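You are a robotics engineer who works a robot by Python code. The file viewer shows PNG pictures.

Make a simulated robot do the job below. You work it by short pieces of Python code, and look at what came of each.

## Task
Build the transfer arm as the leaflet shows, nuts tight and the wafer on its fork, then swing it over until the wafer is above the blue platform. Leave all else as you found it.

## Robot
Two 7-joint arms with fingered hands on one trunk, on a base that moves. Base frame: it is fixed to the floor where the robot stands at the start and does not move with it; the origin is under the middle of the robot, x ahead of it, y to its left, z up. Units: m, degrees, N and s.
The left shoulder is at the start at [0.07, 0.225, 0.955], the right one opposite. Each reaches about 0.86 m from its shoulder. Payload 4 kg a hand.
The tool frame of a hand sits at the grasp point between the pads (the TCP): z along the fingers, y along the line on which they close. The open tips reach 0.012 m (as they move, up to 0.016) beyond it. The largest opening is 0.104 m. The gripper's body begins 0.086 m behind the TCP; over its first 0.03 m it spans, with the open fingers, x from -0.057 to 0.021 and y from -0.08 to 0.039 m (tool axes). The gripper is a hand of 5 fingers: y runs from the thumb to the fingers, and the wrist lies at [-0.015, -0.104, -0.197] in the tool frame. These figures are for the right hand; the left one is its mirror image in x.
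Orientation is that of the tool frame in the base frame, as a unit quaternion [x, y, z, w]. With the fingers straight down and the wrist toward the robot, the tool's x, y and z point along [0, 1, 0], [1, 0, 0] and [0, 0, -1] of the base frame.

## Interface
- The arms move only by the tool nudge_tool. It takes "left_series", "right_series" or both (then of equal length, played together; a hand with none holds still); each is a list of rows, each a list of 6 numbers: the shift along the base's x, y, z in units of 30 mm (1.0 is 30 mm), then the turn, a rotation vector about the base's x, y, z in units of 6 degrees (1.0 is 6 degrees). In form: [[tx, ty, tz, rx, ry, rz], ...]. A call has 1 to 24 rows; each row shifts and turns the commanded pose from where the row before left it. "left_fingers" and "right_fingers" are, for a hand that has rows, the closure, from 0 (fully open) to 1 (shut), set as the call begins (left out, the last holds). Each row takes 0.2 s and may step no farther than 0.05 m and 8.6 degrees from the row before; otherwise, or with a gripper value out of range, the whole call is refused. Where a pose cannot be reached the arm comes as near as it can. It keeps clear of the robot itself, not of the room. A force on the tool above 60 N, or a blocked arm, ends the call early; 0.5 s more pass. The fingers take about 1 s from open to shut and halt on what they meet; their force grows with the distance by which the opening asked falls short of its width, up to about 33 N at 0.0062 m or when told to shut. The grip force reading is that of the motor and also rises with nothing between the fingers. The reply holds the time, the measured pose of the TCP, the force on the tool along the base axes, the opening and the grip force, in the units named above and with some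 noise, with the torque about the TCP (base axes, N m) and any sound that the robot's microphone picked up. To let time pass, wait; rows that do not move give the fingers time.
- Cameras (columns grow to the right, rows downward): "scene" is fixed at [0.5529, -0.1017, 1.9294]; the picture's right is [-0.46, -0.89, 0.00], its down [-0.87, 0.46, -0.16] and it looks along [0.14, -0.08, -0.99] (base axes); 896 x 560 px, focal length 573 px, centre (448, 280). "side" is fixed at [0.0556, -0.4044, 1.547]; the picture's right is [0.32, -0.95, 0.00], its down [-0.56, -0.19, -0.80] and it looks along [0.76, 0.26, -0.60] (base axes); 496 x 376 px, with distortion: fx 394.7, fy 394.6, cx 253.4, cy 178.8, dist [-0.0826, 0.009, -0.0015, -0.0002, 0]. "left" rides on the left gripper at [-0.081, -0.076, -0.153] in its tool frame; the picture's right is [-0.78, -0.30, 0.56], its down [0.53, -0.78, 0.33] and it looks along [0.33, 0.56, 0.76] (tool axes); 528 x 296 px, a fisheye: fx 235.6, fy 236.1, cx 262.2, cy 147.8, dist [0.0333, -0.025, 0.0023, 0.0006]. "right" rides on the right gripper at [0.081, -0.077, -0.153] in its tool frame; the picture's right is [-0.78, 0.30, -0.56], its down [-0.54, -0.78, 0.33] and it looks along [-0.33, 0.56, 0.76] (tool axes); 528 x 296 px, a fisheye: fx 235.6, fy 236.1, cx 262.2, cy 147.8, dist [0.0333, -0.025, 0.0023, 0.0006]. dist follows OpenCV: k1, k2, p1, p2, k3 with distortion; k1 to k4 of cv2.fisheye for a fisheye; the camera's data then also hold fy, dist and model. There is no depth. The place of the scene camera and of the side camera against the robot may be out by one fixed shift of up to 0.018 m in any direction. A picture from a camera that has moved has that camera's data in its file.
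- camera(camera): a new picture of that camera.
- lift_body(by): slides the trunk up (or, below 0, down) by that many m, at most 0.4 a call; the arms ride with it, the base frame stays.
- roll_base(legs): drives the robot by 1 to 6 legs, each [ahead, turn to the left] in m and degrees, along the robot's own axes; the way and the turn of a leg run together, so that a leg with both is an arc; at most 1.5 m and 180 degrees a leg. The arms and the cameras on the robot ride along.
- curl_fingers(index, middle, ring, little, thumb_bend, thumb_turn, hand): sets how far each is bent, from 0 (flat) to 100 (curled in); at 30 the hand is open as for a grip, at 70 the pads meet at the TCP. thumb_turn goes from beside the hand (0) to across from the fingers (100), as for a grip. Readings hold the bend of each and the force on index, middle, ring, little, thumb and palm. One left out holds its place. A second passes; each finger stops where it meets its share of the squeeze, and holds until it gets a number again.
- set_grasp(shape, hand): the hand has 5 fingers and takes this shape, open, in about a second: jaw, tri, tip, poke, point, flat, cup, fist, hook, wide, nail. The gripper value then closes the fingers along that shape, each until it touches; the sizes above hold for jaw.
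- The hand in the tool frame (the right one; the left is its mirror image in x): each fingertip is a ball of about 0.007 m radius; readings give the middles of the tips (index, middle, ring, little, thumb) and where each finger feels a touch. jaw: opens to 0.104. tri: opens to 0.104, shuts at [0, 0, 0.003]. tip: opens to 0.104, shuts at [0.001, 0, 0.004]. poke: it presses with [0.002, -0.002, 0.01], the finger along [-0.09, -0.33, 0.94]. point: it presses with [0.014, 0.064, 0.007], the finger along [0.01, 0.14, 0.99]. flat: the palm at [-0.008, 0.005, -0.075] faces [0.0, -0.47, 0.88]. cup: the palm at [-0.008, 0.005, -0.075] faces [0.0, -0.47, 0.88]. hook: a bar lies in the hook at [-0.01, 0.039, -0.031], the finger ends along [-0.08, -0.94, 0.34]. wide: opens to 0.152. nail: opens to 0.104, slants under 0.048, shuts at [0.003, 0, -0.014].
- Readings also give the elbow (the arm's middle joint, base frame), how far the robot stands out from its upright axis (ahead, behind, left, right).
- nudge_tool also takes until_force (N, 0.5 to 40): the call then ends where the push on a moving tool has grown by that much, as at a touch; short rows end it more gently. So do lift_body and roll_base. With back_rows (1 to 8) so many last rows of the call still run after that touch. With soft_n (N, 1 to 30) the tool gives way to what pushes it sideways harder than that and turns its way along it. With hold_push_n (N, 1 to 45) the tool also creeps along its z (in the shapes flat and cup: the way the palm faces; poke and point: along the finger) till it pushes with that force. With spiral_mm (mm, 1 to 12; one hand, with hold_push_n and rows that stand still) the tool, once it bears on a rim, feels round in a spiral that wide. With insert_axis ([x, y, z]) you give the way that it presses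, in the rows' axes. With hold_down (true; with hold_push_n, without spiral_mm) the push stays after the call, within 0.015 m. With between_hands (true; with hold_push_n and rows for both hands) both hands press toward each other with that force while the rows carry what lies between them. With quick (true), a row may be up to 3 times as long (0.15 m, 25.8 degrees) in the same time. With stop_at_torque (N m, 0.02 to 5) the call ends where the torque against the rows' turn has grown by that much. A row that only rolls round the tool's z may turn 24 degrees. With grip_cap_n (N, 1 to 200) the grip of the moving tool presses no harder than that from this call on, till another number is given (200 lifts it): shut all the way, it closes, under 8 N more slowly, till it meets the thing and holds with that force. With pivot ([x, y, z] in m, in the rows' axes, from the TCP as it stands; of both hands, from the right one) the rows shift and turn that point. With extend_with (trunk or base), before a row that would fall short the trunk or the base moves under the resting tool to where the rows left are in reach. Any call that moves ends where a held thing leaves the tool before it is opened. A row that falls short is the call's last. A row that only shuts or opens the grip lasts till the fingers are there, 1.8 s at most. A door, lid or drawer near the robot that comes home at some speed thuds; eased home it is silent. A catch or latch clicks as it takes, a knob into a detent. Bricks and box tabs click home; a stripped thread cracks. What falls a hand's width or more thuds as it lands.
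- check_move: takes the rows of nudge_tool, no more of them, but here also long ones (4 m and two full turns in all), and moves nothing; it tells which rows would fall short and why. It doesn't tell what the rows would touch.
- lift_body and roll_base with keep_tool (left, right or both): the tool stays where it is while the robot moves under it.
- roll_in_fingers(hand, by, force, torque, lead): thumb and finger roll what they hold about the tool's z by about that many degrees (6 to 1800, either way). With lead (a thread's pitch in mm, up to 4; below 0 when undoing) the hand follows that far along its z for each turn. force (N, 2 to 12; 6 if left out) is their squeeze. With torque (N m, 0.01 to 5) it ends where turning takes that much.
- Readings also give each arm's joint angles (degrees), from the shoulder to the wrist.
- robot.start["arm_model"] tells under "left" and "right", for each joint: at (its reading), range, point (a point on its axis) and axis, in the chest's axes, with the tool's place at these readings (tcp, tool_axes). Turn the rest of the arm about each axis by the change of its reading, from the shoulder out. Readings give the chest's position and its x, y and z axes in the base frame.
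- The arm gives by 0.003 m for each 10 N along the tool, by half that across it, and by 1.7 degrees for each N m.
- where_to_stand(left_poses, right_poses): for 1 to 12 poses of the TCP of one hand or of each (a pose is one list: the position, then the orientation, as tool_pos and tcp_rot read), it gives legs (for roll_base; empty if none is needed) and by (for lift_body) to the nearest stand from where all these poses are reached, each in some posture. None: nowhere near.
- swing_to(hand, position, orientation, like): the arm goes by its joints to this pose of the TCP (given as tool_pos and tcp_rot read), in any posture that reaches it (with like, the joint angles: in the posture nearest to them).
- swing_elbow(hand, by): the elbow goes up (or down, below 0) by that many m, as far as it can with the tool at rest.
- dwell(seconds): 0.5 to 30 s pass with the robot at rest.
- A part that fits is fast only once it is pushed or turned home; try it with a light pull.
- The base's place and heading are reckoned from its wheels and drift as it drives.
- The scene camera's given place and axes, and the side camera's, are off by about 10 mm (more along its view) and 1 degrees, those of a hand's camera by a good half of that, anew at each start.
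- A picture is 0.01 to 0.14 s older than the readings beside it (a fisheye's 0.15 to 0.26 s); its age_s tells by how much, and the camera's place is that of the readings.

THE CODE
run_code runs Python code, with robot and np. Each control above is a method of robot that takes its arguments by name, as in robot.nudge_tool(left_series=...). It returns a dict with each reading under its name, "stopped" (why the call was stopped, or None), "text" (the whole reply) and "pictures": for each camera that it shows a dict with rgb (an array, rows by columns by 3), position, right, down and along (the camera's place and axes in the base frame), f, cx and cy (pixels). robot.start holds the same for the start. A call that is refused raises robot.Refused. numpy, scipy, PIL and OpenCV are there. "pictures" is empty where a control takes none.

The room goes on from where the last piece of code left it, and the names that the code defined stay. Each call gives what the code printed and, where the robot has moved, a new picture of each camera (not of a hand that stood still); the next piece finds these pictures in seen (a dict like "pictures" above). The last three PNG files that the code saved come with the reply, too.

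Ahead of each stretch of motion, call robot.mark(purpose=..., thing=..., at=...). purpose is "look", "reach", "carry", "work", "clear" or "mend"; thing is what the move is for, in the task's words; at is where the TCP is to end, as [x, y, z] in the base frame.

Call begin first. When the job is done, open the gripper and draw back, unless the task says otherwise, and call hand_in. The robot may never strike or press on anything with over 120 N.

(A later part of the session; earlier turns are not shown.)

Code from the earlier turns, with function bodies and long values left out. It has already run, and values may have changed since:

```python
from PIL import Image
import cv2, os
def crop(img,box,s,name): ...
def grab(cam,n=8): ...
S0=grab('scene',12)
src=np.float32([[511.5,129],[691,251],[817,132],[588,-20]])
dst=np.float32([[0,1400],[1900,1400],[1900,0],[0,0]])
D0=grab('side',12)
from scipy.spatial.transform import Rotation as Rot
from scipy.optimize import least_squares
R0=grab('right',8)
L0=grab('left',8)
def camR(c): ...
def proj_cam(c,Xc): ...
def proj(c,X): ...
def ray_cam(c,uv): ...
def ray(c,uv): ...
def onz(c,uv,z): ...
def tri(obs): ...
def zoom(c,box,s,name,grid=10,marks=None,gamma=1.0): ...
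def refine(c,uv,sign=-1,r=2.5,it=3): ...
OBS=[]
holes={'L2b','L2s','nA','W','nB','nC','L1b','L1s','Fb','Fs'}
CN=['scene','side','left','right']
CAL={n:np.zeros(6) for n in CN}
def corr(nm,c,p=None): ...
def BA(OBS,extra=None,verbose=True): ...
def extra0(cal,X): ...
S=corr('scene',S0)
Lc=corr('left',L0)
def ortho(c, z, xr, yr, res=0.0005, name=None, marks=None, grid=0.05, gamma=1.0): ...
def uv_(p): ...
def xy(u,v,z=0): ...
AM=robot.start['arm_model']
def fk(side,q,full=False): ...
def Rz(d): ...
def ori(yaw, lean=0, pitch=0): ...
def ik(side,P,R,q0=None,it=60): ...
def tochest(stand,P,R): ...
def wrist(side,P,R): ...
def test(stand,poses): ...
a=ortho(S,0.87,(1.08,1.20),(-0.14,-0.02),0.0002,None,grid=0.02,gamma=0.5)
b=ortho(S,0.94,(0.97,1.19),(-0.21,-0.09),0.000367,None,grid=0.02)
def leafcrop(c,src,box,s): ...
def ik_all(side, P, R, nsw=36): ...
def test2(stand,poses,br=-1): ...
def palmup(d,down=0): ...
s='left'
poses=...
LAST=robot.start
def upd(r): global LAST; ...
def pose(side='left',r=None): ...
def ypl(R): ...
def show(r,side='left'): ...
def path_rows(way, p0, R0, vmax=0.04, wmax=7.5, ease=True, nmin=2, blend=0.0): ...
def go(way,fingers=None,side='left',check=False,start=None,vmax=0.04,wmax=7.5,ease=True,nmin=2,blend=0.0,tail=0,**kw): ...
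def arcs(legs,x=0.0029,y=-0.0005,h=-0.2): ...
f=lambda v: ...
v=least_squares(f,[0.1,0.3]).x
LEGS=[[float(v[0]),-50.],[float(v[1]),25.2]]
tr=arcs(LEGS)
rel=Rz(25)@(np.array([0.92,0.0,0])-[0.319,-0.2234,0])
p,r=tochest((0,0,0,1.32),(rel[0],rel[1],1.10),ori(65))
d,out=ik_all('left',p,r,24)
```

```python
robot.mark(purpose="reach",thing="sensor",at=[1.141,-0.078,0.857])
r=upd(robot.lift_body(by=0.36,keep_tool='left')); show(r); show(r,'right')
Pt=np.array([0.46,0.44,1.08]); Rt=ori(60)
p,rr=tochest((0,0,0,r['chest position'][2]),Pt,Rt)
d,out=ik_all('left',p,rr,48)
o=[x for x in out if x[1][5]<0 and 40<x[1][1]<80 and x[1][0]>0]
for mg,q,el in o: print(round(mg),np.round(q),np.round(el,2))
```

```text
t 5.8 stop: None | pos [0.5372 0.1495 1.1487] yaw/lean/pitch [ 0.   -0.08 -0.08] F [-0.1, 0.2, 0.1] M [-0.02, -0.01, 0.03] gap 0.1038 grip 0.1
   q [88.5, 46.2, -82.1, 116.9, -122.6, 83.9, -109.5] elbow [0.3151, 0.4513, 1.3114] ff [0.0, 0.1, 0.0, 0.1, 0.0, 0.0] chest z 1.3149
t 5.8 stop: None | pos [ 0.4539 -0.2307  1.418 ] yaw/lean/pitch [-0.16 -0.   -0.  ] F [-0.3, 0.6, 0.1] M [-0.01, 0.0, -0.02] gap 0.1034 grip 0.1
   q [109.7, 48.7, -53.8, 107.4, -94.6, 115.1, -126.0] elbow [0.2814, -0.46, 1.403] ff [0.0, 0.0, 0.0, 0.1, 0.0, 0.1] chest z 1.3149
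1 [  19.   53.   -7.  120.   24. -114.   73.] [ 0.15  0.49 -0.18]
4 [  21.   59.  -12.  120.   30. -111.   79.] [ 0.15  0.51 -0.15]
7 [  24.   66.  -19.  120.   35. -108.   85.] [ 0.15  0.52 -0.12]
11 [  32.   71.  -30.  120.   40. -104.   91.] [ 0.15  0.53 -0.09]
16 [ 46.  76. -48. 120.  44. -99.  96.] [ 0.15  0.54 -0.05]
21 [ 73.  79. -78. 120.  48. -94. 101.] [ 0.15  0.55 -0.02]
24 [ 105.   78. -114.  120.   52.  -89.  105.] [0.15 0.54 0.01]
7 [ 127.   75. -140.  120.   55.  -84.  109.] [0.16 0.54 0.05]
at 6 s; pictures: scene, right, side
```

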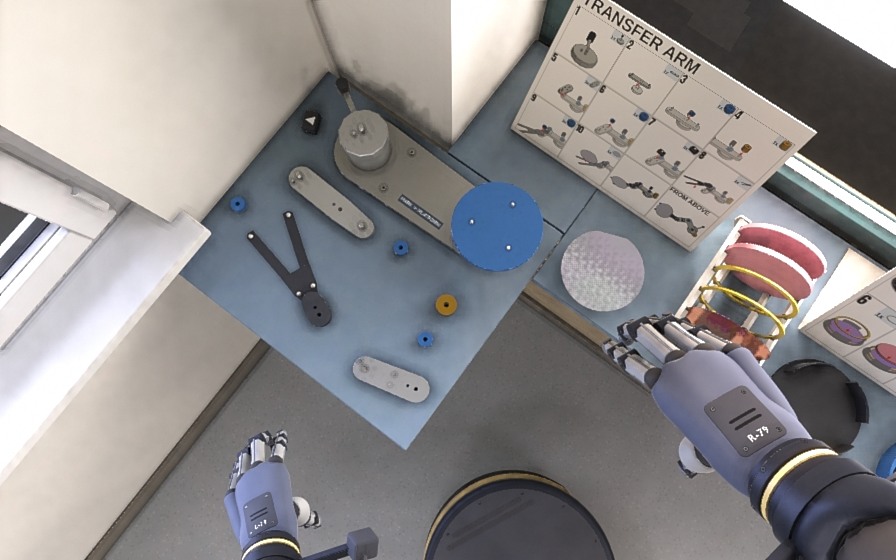

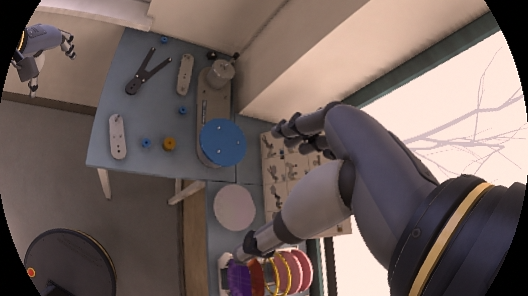

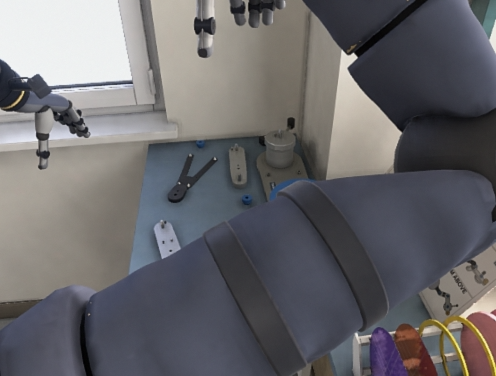

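```python
R1=grab('right',8); S1=grab('scene',4); D1=grab('side',6)
ST1=LAST
zoom(R1,(0,0,280,296),5,'a.png',20,gamma=0.8)
r=upd(robot.swing_to(hand='left',position=Pt.tolist(),orientation=Rot.from_matrix(Rt).as_quat().tolist(),like=[73,76,-78,120,48,-94,101])); show(r); print(r['text'][:300])
```

```text
t 10.7 stop: None | pos [0.4597 0.4408 1.0803] yaw/lean/pitch [6.009e+01 1.100e-01 3.000e-02] F [0.2, 0.1, 0.3] M [0.0, 0.01, -0.04] gap 0.1038 grip 0.1
   q [69.2, 79.3, -73.9, 120.8, 48.0, -95.1, 100.2] elbow [0.1477, 0.5458, 1.2877] ff [0.1, 0.1, 0.1, 0.0, 0.0, 0.0] chest z 1.3118
time_s: 10.7
left_tool_pos: [0.4597, 0.4408, 1.0803]
left_tcp_rot: [0.258, 0.966, 0.0, 0.001]
left_contact_force: [0.2, 0.1, 0.3]
left_moment: [0.0, 0.01, -0.04]
left_finger_gap: 0.1038
left_grasp_force: 0.1
left_shape: jaw
left_bend: [30.0, 30.0, 30.0, 30.0, 30.0, 97.0]
left_finger forces: [0.1, 0.
at 11 s; pictures: scene, left, side, a.png
```

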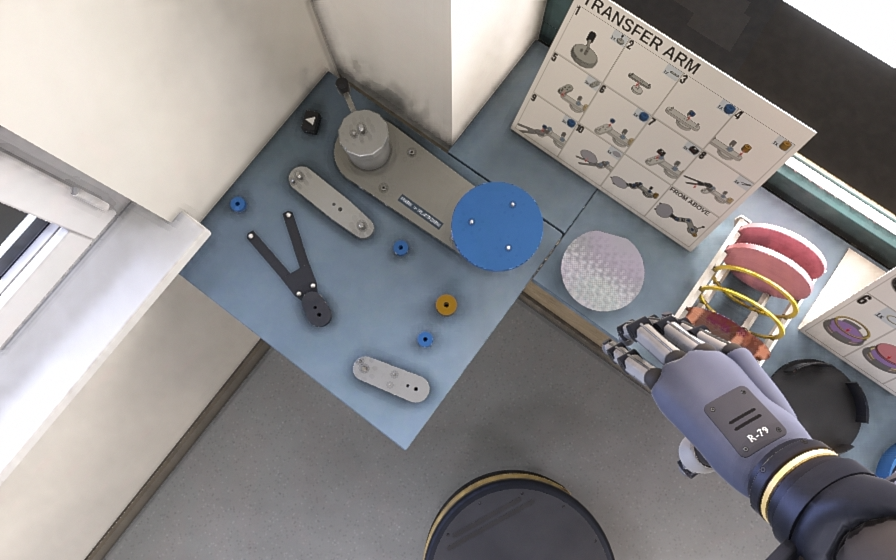

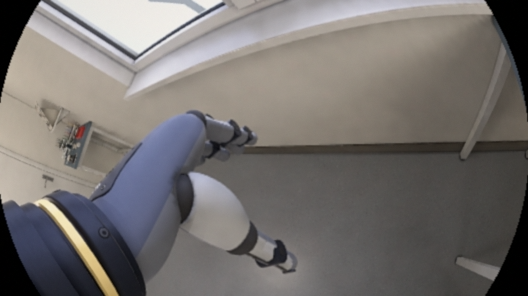

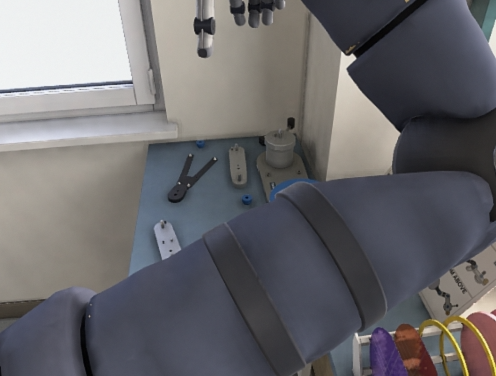

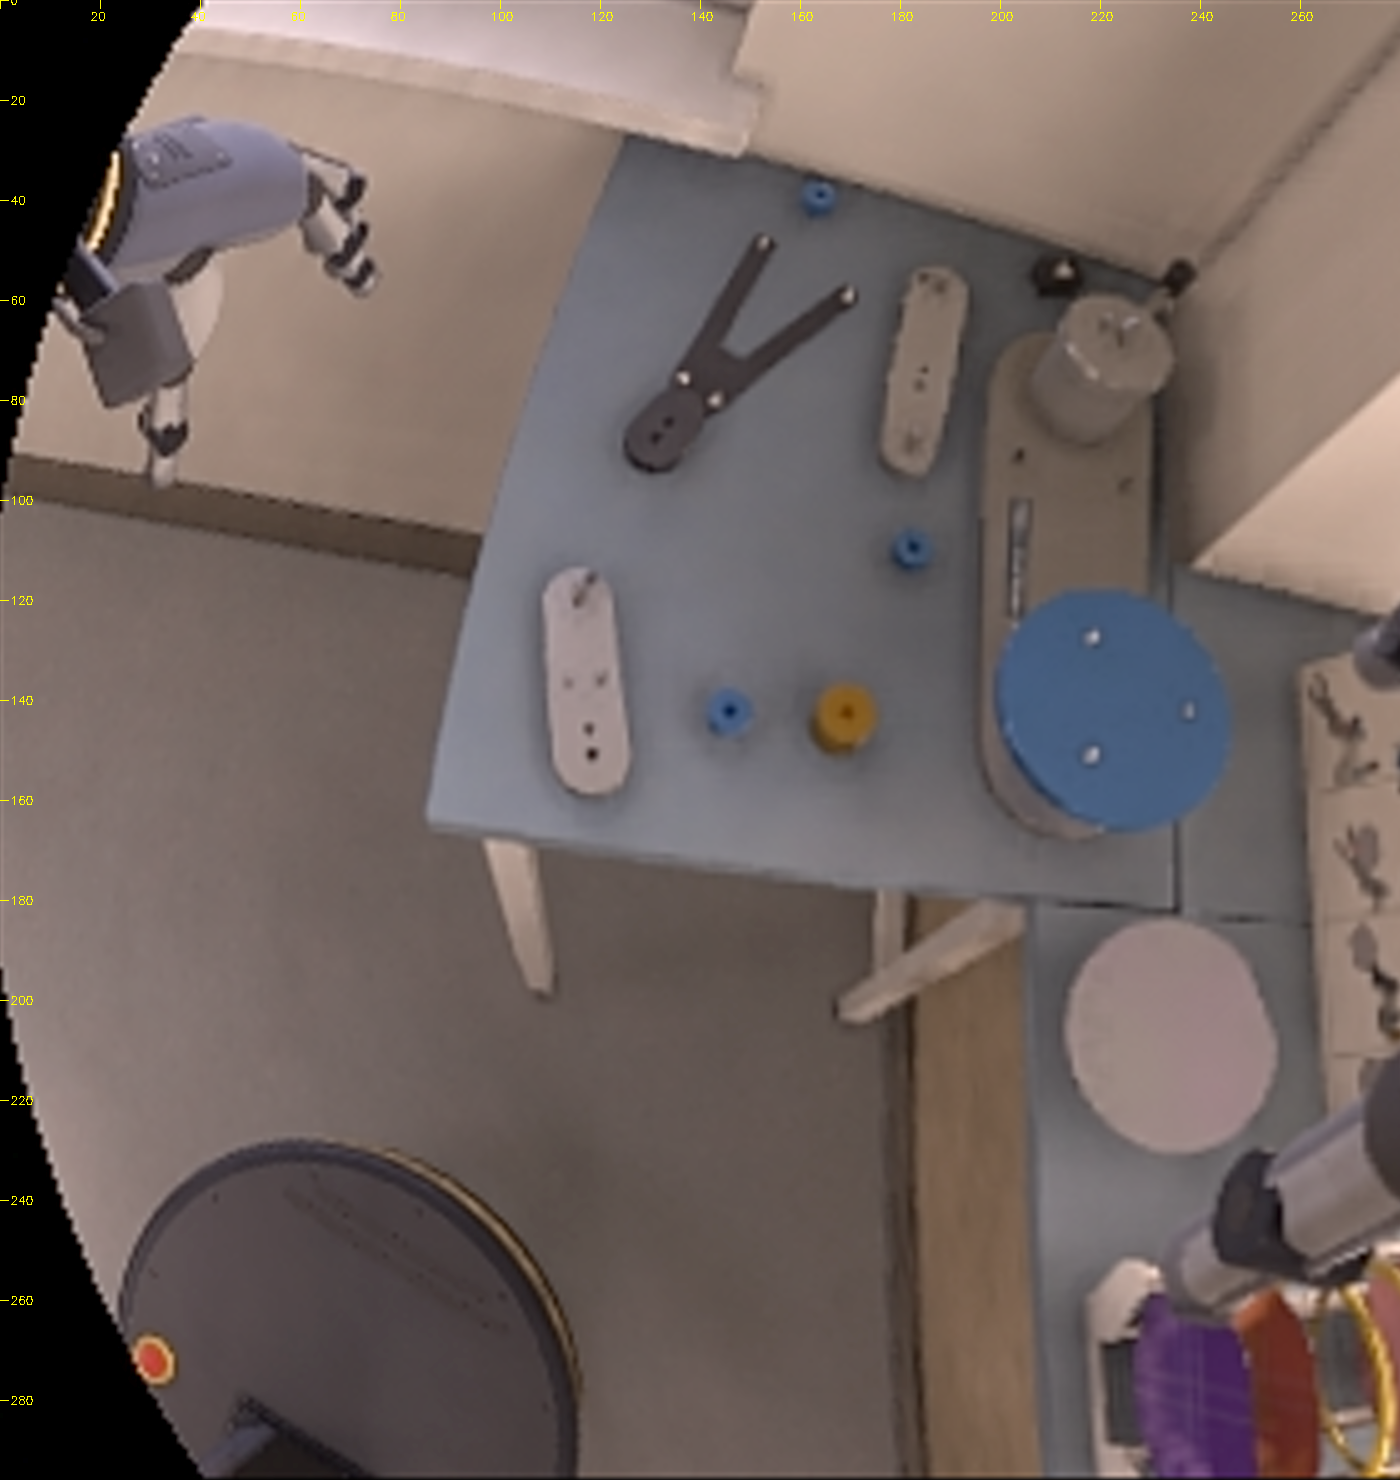

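```python
o=dict(L2b=(118.6,151),L2s=(117.8,145.8),nA=(146.2,142.2),W=(169.5,142.3),nB=(182.8,109.4),nC=(164.2,38.6),L1b=(184.1,76.8),L1s=(185,74),Fb=(131.5,87.1),Fs=(133.7,84.4),f1=(152.8,48.5),f2=(169.8,59),f3=(136.8,75.6),f4=(143.3,80),s1=(204,91),s2=(225.3,97),p1=(218.5,127.4),p2=(238,142),p3=(218.4,151),tc=(85.3,164))
for k,uv in o.items():
    uv=np.array(uv,float); sg=0.6
    if k in holes:
        u2=refine(R1,uv,-1,1.5); sg=0.3
        if np.linalg.norm(u2-uv)<0.7: uv=u2
    OBS.append(('right',R1,k,uv,sg))
cal,X=BA(OBS,extra0,False); CAL.update(cal)
for n in CN: print(n,np.round(cal[n][:3]*1000,1),np.round(np.degrees(cal[n][3:]),2))
print({k:np.round(v,4).tolist() for k,v in X.items()})
S=corr('scene',S0); D=corr('side',D0); Rc1=corr('right',R1); zt=X['tc'][2]
for n,c,p,z in [('legL',Rc1,(108,199),0.01),('legL',corr('right',R0),(105,188),0.01),('plinth',Rc1,(177,250),0),('counter back',S,(538,40),zt),('counter back',S,(790,166),zt),('counter back',S,(850,232),zt)]:
    q=onz(c,p,z); print(n,np.round(q,3),uv_(q))
zoom(R1,(230,0,528,296),4.5,'a.png',20,gamma=0.8)
```

```text
scene [-15.2  -1.6   3.5] [ 0.6  -0.37  0.15]
side [-4.5  4.9  6.8] [-0.12 -0.06  0.52]
left [ 0.6 -5.  -1.5] [ 0.28  0.15 -0.2 ]
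right [-2.3  1.3 -1.2] [ 0.14 -0.54 -0.1 ]
{'Fb': [0.7852, 0.0744, 0.8622], 'Fs': [0.8011, 0.0752, 0.8623], 'L1b': [0.9498, -0.0496, 0.8656], 'L1s': [0.9645, -0.0428, 0.8656], 'L2b': [0.58, -0.0236, 0.8644], 'L2s': [0.5923, -0.0131, 0.8643], 'W': [0.6887, -0.1433, 0.8804], 'f1': [0.9855, 0.127, 0.8553], 'f2': [0.9905, 0.0443, 0.8553], 'f3': [0.8412, 0.0921, 0.8553], 'f4': [0.8423, 0.062, 0.8553], 'nA': [0.6521, -0.0803, 0.8672], 'nB': [0.8276, -0.1186, 0.8669], 'nC': [1.0514, 0.1207, 0.8674], 'p1': [0.7874, -0.2464, 0.9604], 'p2': [0.7813, -0.3249, 0.9604], 'p3': [0.7166, -0.2806, 0.9604], 's1': [0.9512, -0.1428, 0.8622], 's2': [0.9907, -0.2244, 0.8622], 's3': [0.7977, -0.2176, 0.8622], 'tc': [0.4925, 0.0414, 0.8487]}
legL [0.525 0.017 0.01 ] [ 0.48  -0.213]
legL [0.526 0.021 0.01 ] [ 0.483 -0.21 ]
plinth [ 0.459 -0.523  0.   ] [ 0.185 -0.671]
counter back [ 1.09  -0.567  0.849] [ 0.735 -0.985]
counter back [ 0.621 -0.872  0.849] [ 0.18  -1.056]
counter back [ 0.455 -0.9    0.849] [ 0.018 -1.008]
at 11 s; pictures: a.png
```

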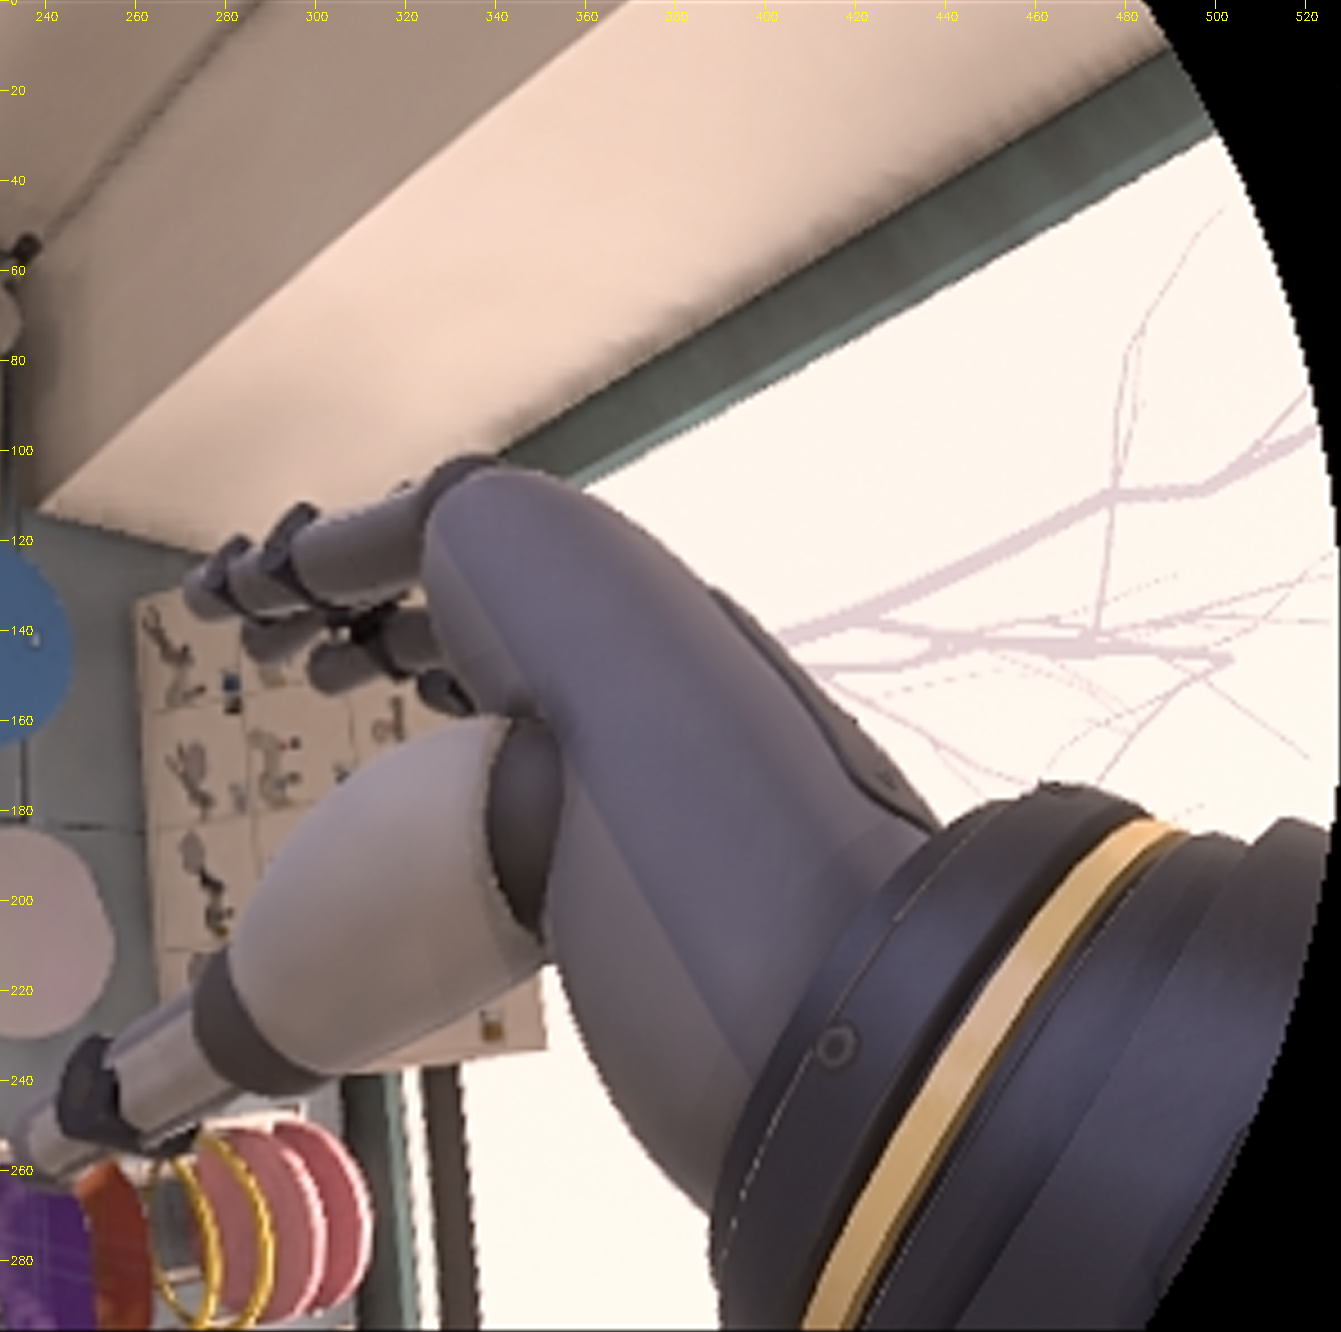

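```python
r=upd(robot.roll_base(legs=LEGS)); show(r); show(r,'right'); print(r['robot x, y, heading'],r['chest position'],r['chest axes']); print(r['text'][-300:])
```

```text
t 15.6 stop: None | pos [0.9151 0.0072 1.0794] yaw/lean/pitch [36.41 -0.05 -0.15] F [0.5, -0.3, -0.6] M [-0.02, 0.0, 0.0] gap 0.1038 grip 0.1
   q [69.2, 79.1, -73.7, 120.6, 48.3, -95.4, 99.7] elbow [0.6711, 0.2295, 1.2875] ff [0.0, 0.0, 0.1, 0.0, 0.0, 0.1] chest z 1.3128
t 15.6 stop: None | pos [ 0.6402 -0.6052  1.4177] yaw/lean/pitch [-23.51  -0.06  -0.1 ] F [0.3, -0.4, 0.1] M [0.0, 0.01, -0.02] gap 0.1035 grip 0.1
   q [109.9, 48.5, -53.7, 107.0, -94.6, 115.3, -126.1] elbow [0.3915, -0.7475, 1.4035] ff [0.0, 0.0, 0.0, 0.0, 0.0, 0.1] chest z 1.3128
[0.3175, -0.2109, -23.6] [0.3172, -0.2127, 1.3128] [[0.9163, -0.4005, 0.0], [0.4005, 0.9163, -0.0001], [0.0, 0.0001, 1.0]]
.1]
right_elbow: [0.3915, -0.7475, 1.4035]
trunk travel left (down, up): [-0.806, 0.134]
robot x, y, heading: [0.3175, -0.2109, -23.6]
stands out: [0.529, 0.27, 0.616, 0.541]
chest position: [0.3172, -0.2127, 1.3128]
chest axes: [[0.9163, -0.4005, 0.0], [0.4005, 0.9163, -0.0001], [0.0, 0.0001, 1.0]]
at 16 s; pictures: scene, right, left, side
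```

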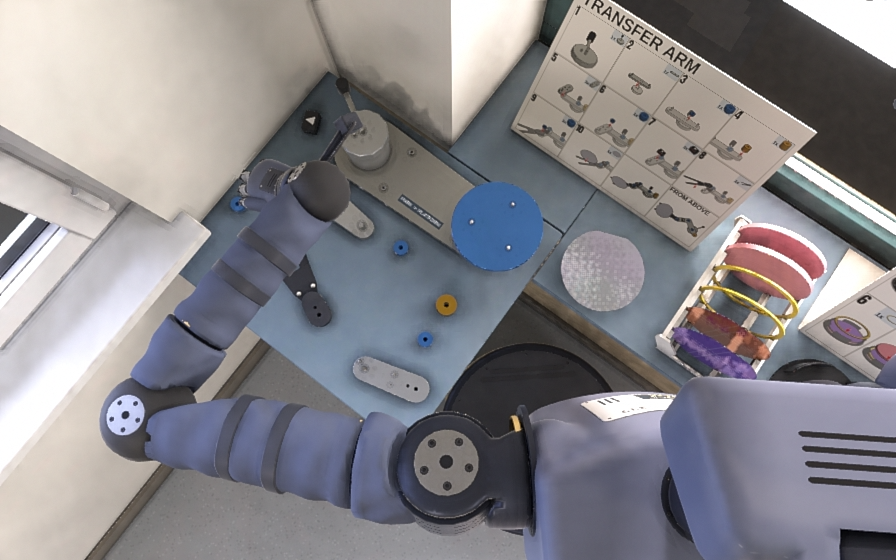

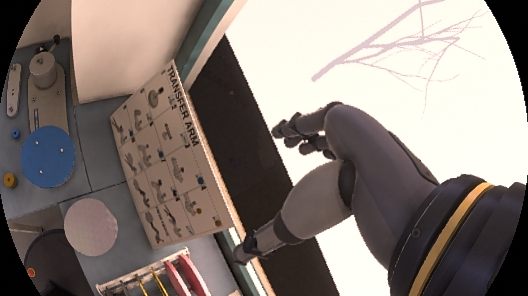

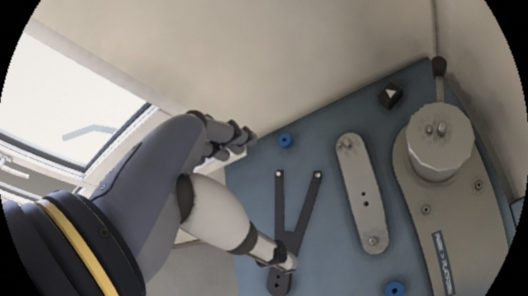

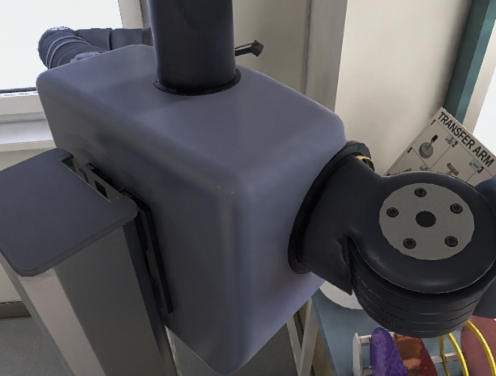

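```python
def grab(cam,n=6):
    ims=[]; ps=[]; Rs=[]; tp=[]; tq=[]
    for i in range(n):
        r=robot.camera(camera=cam); p=r['pictures'][cam]
        ims.append(p['rgb'].astype(np.float32)); ps.append(p['position']); Rs.append(camR(p))
    q=dict(p); q['f32']=np.mean(ims,0); q['rgb']=np.clip(q['f32'],0,255).astype(np.uint8)
    q['position']=np.mean(ps,0); U,_,Vt=np.linalg.svd(np.mean(Rs,0)); q['right'],q['down'],q['along']=(U@Vt).T
    q['psd']=np.std(ps,0); q['new']=True; q['keys']=list(r.keys()); q['tips']=np.array(LAST['left_fingertips'])
    return q
L2_=grab('left',8); print(L2_['psd'],L2_['keys'])
R2_=grab('right',6)
Lc=corr('left',L2_)
ks=list(X.keys()); 
p,R=pose()
tips=np.array(LAST['left_fingertips'])
zoom(L2_,(250,40,510,296),5.5,'a.png',20,marks=proj(Lc,[X[k] for k in ks]),gamma=0.8)
zoom(L2_,(170,100,320,290),7,'b.png',10,marks=proj(Lc,p+tips@R.T),gamma=0.8)
print({k:np.round(proj(Lc,X[k])[0],1).tolist() for k in ks})
print(proj(Lc,p+tips@R.T),proj(L2_,p+tips@R.T))
```

```text
[2.22044605e-16 0.00000000e+00 0.00000000e+00] ['stopped', 'text', 'taken', 'pictures']
{'Fb': [283.1, 283.9], 'Fs': [284.8, 275.4], 'L1b': [374.2, 201.3], 'L1s': [371.3, 191.4], 'L2b': [301.1, 394.9], 'L2s': [297.9, 388.4], 'W': [387.2, 375.2], 'f1': [284.2, 171.7], 'f2': [325.0, 172.8], 'f3': [283.7, 251.1], 'f4': [298.7, 254.8], 'nA': [343.5, 378.8], 'nB': [402.6, 288.7], 'nC': [290.8, 137.4], 'p1': [489.5, 345.9], 'p2': [536.3, 345.0], 'p3': [485.6, 393.8], 's1': [433.8, 206.0], 's2': [484.6, 181.7], 's3': [458.5, 313.9], 'tc': [264.5, 404.0]}
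[[249.143658   141.18717414]
 [236.24220046 149.74460447]
 [220.34942629 156.25512748]
 [197.29088986 160.72209834]
 [285.3135235  266.15656751]] [[250.3160847  134.69332635]
 [237.33433711 143.53116876]
 [221.33879764 150.23121193]
 [198.12720669 154.65587288]
 [287.51756598 259.87739445]]
at 16 s; pictures: a.png, b.png
```

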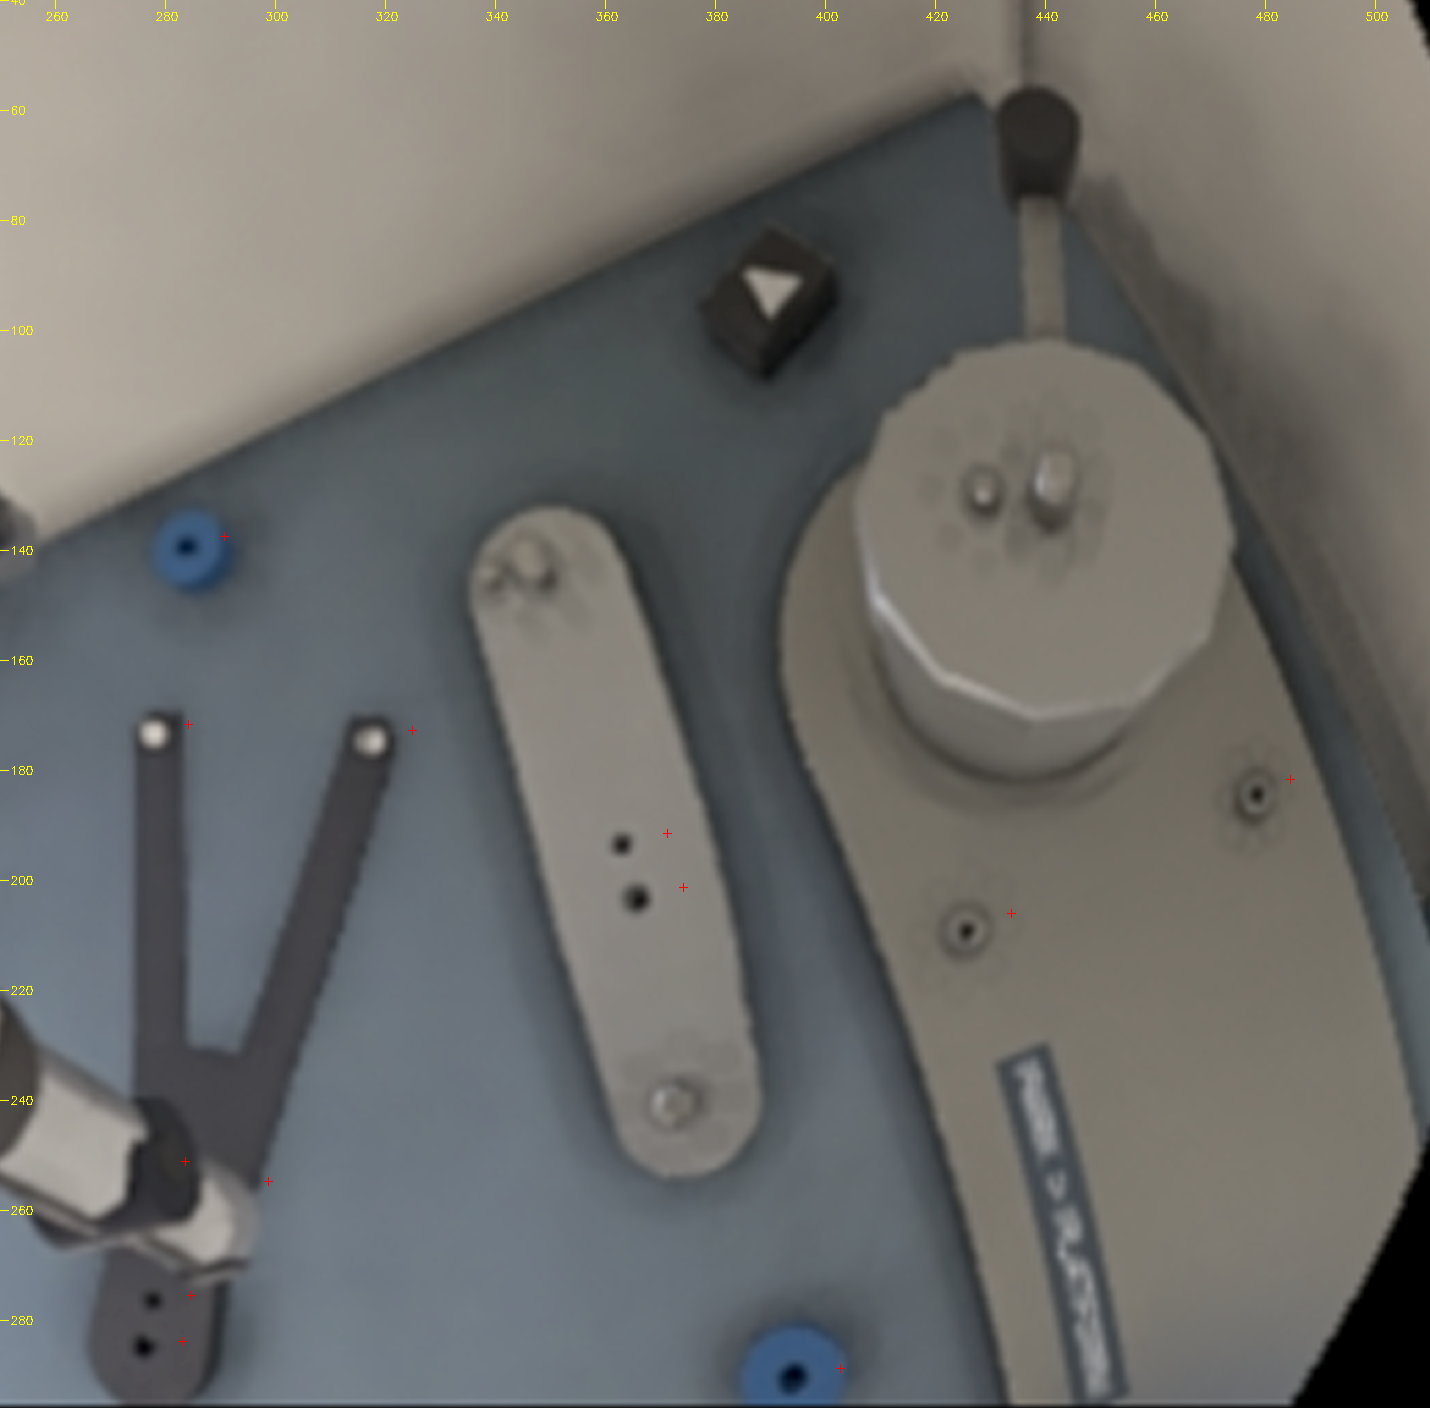

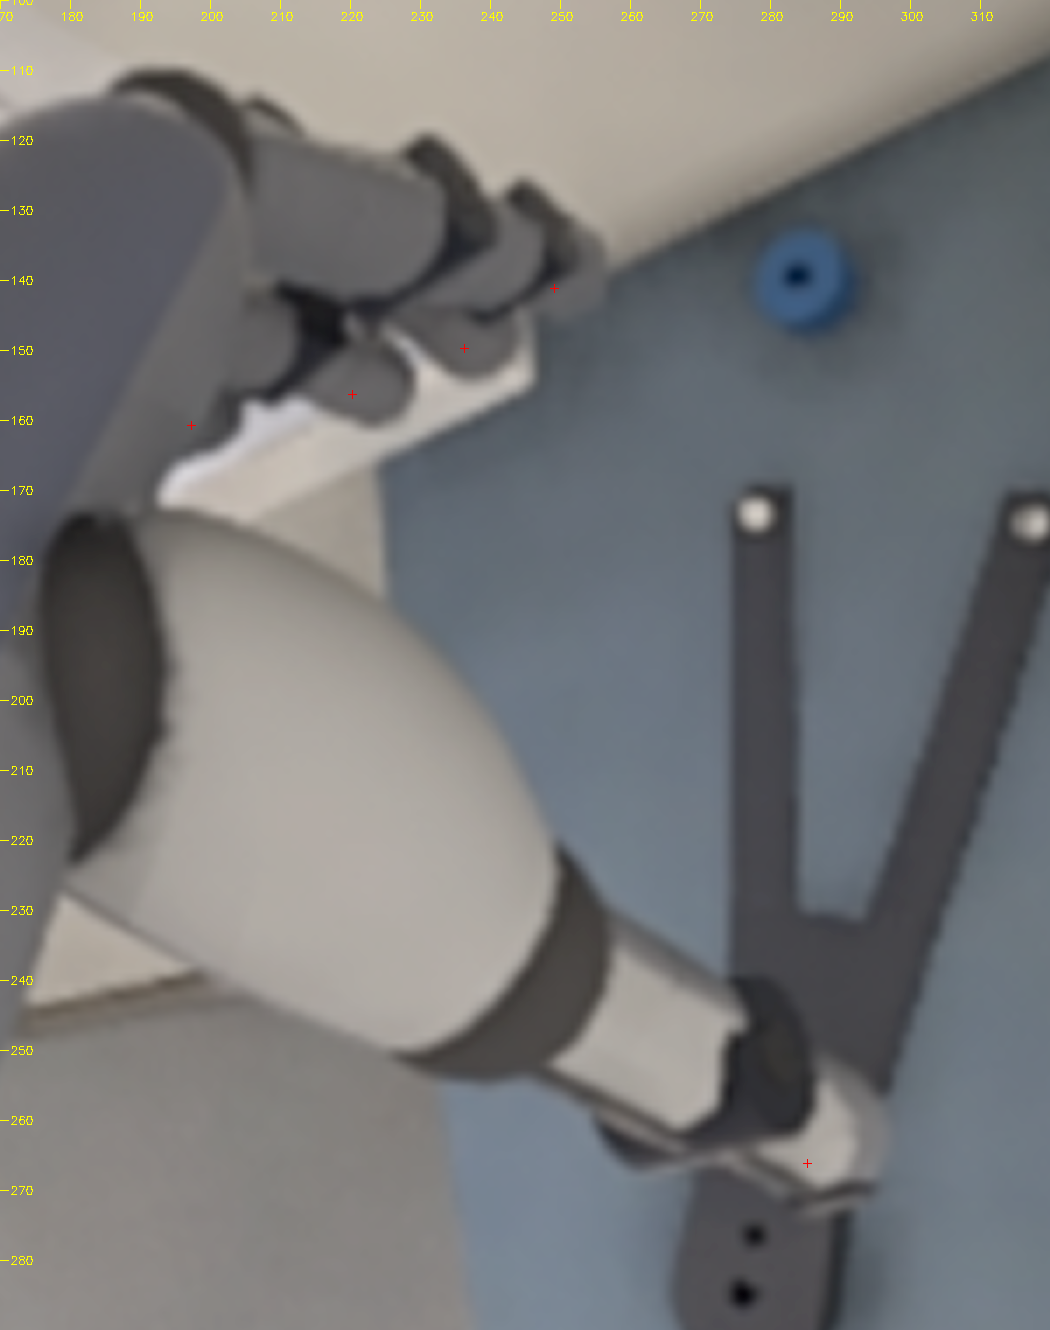

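```python
ODO=np.zeros(3); PIC={}
def corr(nm,c,p=None,odo=None,pic=None):
    p=CAL[nm] if p is None else p; odo=ODO if odo is None else odo
    if pic is None: pic=PIC.get(id(c))
    R=camR(c); U,_,Vt=np.linalg.svd(R); R=U@Vt
    q=dict(c); pos=c['position']+R@p[:3]; R2=R@Rot.from_rotvec(p[3:]).as_matrix()
    if pic is not None: pos=pos+pic[:3]; R2=Rot.from_rotvec(pic[3:]).as_matrix()@R2
    if nm in('scene','side') or not c.get('new'):
        Q=Rz(np.degrees(odo[2])); c0=np.array([0.32,-0.21,0]); pos=Q@(pos-c0)+c0+[odo[0],odo[1],0]; R2=Q@R2
    q['position']=pos; q['right'],q['down'],q['along']=R2.T
    return q
# nominal left camera in the tool frame
def toolcam():
    c=dict(L0); c['position']=np.array([-0.081,-0.076,-0.153]); return c
p,R=pose(); p0_,R0t=pose('left',robot.start)
print(R.T@(L2_['position']-p),R0t.T@(L0['position']-p0_)); print(np.round(R.T@camR(L2_),4),np.round(R0t.T@camR(L0),4))
TC=dict(L2_); TC['position']=(R.T@(L2_['position']-p)+R0t.T@(L0['position']-p0_))/2
TC['right'],TC['down'],TC['along']=((R.T@camR(L2_)+R0t.T@camR(L0))/2).T
TIPOBS=[([-0.0059,0.0578,0.003],(249.3,138.5),1.2),([0.011,0.059,0.004],(237,147),1.2),([0.028,0.060,0.0],(222.3,154),1.2),([0,-0.059,0.002],(287.5,261.5),1.5)]
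def addobs(nm,c,o,dark=(),r=2.5,sg=0.6):
    for k,uv in o.items():
        uv=np.array(uv,float); s=sg
        if k in holes or k in dark:
            u2=refine(c,uv,-1,r)
            if np.linalg.norm(u2-uv)<0.9: uv=u2; s=0.3
            else: print('off',k,u2-uv)
        OBS.append((nm,c,k,uv,s))
addobs('left',L2_,dict(nC=(284,139.3),L1b=(365.8,203.3),L1s=(363.1,193.5),Fb=(276.2,284.8),Fs=(277.8,276.4),nB=(394.3,290.4),f1=(278,173.3),f2=(317.6,174.7),s1=(425.8,209.2),s2=(478.5,184.4),sA=(385,88.3),sB=(395.7,91.3),sC=(390.3,98),fc=(426,56.5),hst=(442,125.5),hdt=(428.8,127.3),knob=(438.8,62.5)))
addobs('scene',S0,dict(sA=(304.3,119),sB=(315,116),sC=(312.3,125),fc=(328,71),hst=(360.6,125.5),hdt=(353.5,132.3),knob=(341.5,83)),sg=0.7)
addobs('side',D0,dict(hst=(279.2,129.7),hdt=(274.6,132.8),knob=(290.6,118.3)),sg=0.8)
from scipy.sparse import lil_matrix
def BA(extra=None,verbose=True):
    global ODO
    cnt={}
    for o in OBS: cnt[o[2]]=cnt.get(o[2],0)+1
    names=sorted(k for k in cnt if cnt[k]>=2)
    pics=[]; 
    for o in OBS:
        if not any(o[1] is p[1] for p in pics): pics.append((o[0],o[1]))
    hp=[c for nm,c in pics if nm in('left','right')]
    G=[(nm,c,np.array([names.index(o[2]) for o in OBS if o[1] is c and o[2] in names]),np.array([o[3] for o in OBS if o[1] is c and o[2] in names]),np.array([o[4] for o in OBS if o[1] is c and o[2] in names])) for nm,c in pics]
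    X0=[X[n] if n in X else tri([(corr(o[0],o[1]),o[3]) for o in OBS if o[2]==n])[0] for n in names]
    n0=27+6*len(hp)
    def un(x): return {n:x[6*i:6*i+6] for i,n in enumerate(CN)},x[24:27],{id(c):x[27+6*i:33+6*i] for i,c in enumerate(hp)},x[n0:].reshape(-1,3)
    def f(x):
        cal,odo,pic,XX=un(x); r=[]
        for nm,c,idx,uv,sg in G:
            r.append(((proj(corr(nm,c,cal[nm],odo,pic.get(id(c),np.zeros(6))),XX[idx])-uv)/sg[:,None]).ravel())
        for n in CN:
            sp,sr=(0.012,np.radians(0.8)) if n in('scene','side') else (0.004,np.radians(0.45))
            r.append(np.r_[cal[n][:3]/sp,cal[n][3:]/sr])
        r.append(odo/[0.015,0.015,0.025])
        for c in hp: r.append(pic[id(c)]/np.r_[[0.0005]*3,[np.radians(0.1)]*3])
        tc=corr('left',TC,cal['left'],odo,np.zeros(6))
        r.append(((proj(tc,[t[0] for t in TIPOBS])-[t[1] for t in TIPOBS])/np.array([t[2] for t in TIPOBS])[:,None]).ravel())
        if extra: r.append(np.array(extra(cal,dict(zip(names,XX)))))
        return np.concatenate(r)
    x0=np.r_[np.concatenate([CAL[n] for n in CN]),ODO,np.concatenate([PIC.get(id(c),np.zeros(6)) for c in hp]),np.concatenate(X0)]
    s=least_squares(f,x0,loss='soft_l1',x_scale=0.01,max_nfev=25)
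    cal,odo,pic,XX=un(s.x); CAL.update(cal); ODO=odo; PIC.update(pic); X.update(dict(zip(names,XX)))
    sd=np.sqrt(np.diag(np.linalg.inv(s.jac.T@s.jac)))
    for i,n in enumerate(CN): print(n,np.round(cal[n][:3]*1000,1),np.round(np.degrees(cal[n][3:]),2),'sd',np.round(sd[6*i:6*i+3]*1000,1))
    print('odo',np.round(odo[:2]*1000,1),round(np.degrees(odo[2]),2),'cost',round(s.cost,1))
    for i,n in enumerate(names):
        res=[np.linalg.norm(proj(corr(o[0],o[1]),X[n])[0]-o[3]) for o in OBS if o[2]==n]
        if verbose is True or (verbose and n in verbose): print(n,np.round(X[n],4),np.round(sd[n0+3*i:n0+3+3*i]*1000,1),np.round(res,1))
def extra1(cal,X): return extra0(cal,X)+[(X['sA'][2]-X['sB'][2])/0.0005,(X['sA'][2]-X['sC'][2])/0.0005,(X['tc'][2]-X['fc'][2])/0.001]
BA(extra1)
```

```text
[-0.08169198 -0.07815832 -0.15416286] [-0.07988499 -0.07478499 -0.15211907]
[[-0.7752  0.536   0.3344]
 [-0.2963 -0.7759  0.5569]
 [ 0.558   0.3326  0.7603]] [[-0.7769  0.5339  0.3336]
 [-0.297  -0.778   0.5536]
 [ 0.5552  0.331   0.763 ]]
scene [-13.5   0.5   1.7] [ 0.66 -0.36  0.01] sd [7.1 6.5 4.3]
side [-3.2  5.7  4. ] [-0.1  -0.13  0.37] sd [4.8 3.8 4.7]
left [ 0.2 -2.9 -3.8] [ 0.28  0.35 -0.45] sd [1.3 1.1 3.4]
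right [-1.2  3.1 -3.2] [ 0.18 -0.51 -0.26] sd [2.6 2.5 3. ]
odo [0.3 1.4] 0.27 cost 55.2
Fb [0.7818 0.0773 0.8626] [6.1 5.5 3.8] [0.1 0.1 0.1 0.1 0.1 0.1]
Fs [0.7977 0.0782 0.8627] [6.1 5.5 3.8] [0.  0.  0.2 0.2 0.1]
L1b [ 0.9472 -0.0456  0.8666] [6.2 5.4 3.8] [0.1 0.2 0.1 0.3 0.3 0.2]
L1s [ 0.962  -0.0387  0.8666] [6.2 5.4 3.8] [0.1 0.1 0.1 0.2 0.2]
L2b [ 0.5771 -0.0223  0.8648] [6.2 5.8 3.8] [0.  0.1 0.1 0.1 0.2]
L2s [ 0.5894 -0.0117  0.8647] [6.2 5.8 3.8] [0.  0.1 0.1 0.1 0.1]
W [ 0.6867 -0.1414  0.8815] [6.3 5.5 3.8] [0.1 0.  0.1 0.2]
f1 [0.9824 0.1312 0.8553] [6.3 5.7 4. ] [0.2 0.4 0.2 0.2 0.3]
f2 [0.9878 0.0488 0.8554] [6.3 5.5 4. ] [0.1 0.2 0.2 0.3 0.1]
f3 [0.838  0.0955 0.8553] [6.2 5.6 4. ] [0.2 0.4 0.4 0.2]
f4 [0.8394 0.0653 0.8554] [6.2 5.5 4. ] [0.1 0.1 0.4 0. ]
fc [ 1.2335 -0.1474  0.8476] [7.8 5.9 4.7] [1.  1.7]
hdt [ 1.0357 -0.1316  0.9527] [6.6 5.3 5.3] [0.3 0.9 0.4]
hst [ 1.032  -0.1471  0.9678] [6.6 5.4 5.3] [0.3 1.1 0.6]
knob [ 1.132  -0.1543  0.9558] [7.4 5.5 5.7] [0.4 1.1 0.3]
nA [ 0.6497 -0.0785  0.868 ] [6.2 5.6 3.7] [0.1 0.1 0.1 0.1]
nB [ 0.8255 -0.1156  0.868 ] [6.2 5.4 3.7] [0.1 0.1 0.1 0.3 0.2 0.2]
nC [1.0478 0.1256 0.8682] [6.3 5.7 3.8] [0.1 0.  0.1 0.1 0.2]
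p1 [ 0.7862 -0.2436  0.9617] [6.4 5.5 3.6] [0.3 0.3 0.4 0.1]
p2 [ 0.7808 -0.3223  0.9616] [6.6 5.5 3.6] [0.2 0.2 0.  0.5]
p3 [ 0.7157 -0.2785  0.9617] [6.5 5.6 3.6] [0.2 0.4 0.4 0.3 0.1]
s1 [ 0.9485 -0.1391  0.8639] [6.3 5.4 4. ] [0.4 0.1 0.2 0.1 0.4 0.4]
s2 [ 0.9891 -0.2209  0.8639] [6.4 5.5 4.1] [0.3 0.3 0.5 0.1 0.9]
s3 [ 0.7963 -0.2151  0.8639] [6.6 5.6 4.1] [0.3 0.4]
sA [ 1.1004 -0.0713  0.9432] [20.8  6.9 30.8] [0.4 4.4]
sB [ 1.0959 -0.0872  0.9432] [20.6  5.9 30.8] [0.9 2.9]
sC [ 1.0838 -0.0788  0.9432] [19.5  6.4 30.8] [0.5 4. ]
tc [0.4893 0.0425 0.8477] [6.4 6.1 4.6] [0.2 0.2 0.8 0.3]
at 16 s; pictures: none, as the robot has not moved
```

```python
Lc=corr('left',L2_); S=corr('scene',S0)
for k in ('sA','sB','sC'):
    print(k,[np.round(onz(corr(o[0],o[1]),o[3],0.872),4) for o in OBS if o[2]==k])
print(onz(corr('left',L0),(309.8,5.8),0.872),onz(corr('right',R1),(213,54),0.872))
p,R=pose()
for c in (seen['left'],LAST['pictures'].get('left'),L2_):
    if c: print(np.round(R.T@(c['position']-p),4),c['position'],c['along'])
S2=grab('scene',6)
a=zoom(S0,(295,100,335,140),14,None,10,gamma=0.6); b=zoom(S2,(295,100,335,140),14,None,10,gamma=0.6); c=zoom(L2_,(370,75,410,115),14,None,10,gamma=0.6)
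Image.fromarray(np.hstack([a,b,c])).save('a.png')
```

```text
sA [array([ 1.1471, -0.0628,  0.872 ]), array([ 1.1437, -0.0624,  0.872 ])]
sB [array([ 1.1401, -0.0821,  0.872 ]), array([ 1.1397, -0.0838,  0.872 ])]
sC [array([ 1.1269, -0.0723,  0.872 ]), array([ 1.1249, -0.0711,  0.872 ])]
[ 1.13713176 -0.0730849   0.872     ] [ 1.13804977 -0.07311293  0.872     ]
[-0.0817 -0.0782 -0.1542] [ 0.9011 -0.1048  1.2337] [ 0.2477  0.5989 -0.7615]
[-0.0817 -0.0782 -0.1542] [ 0.9011 -0.1048  1.2337] [ 0.24766031  0.59897114 -0.7615103 ]
at 16 s; pictures: a.png
```

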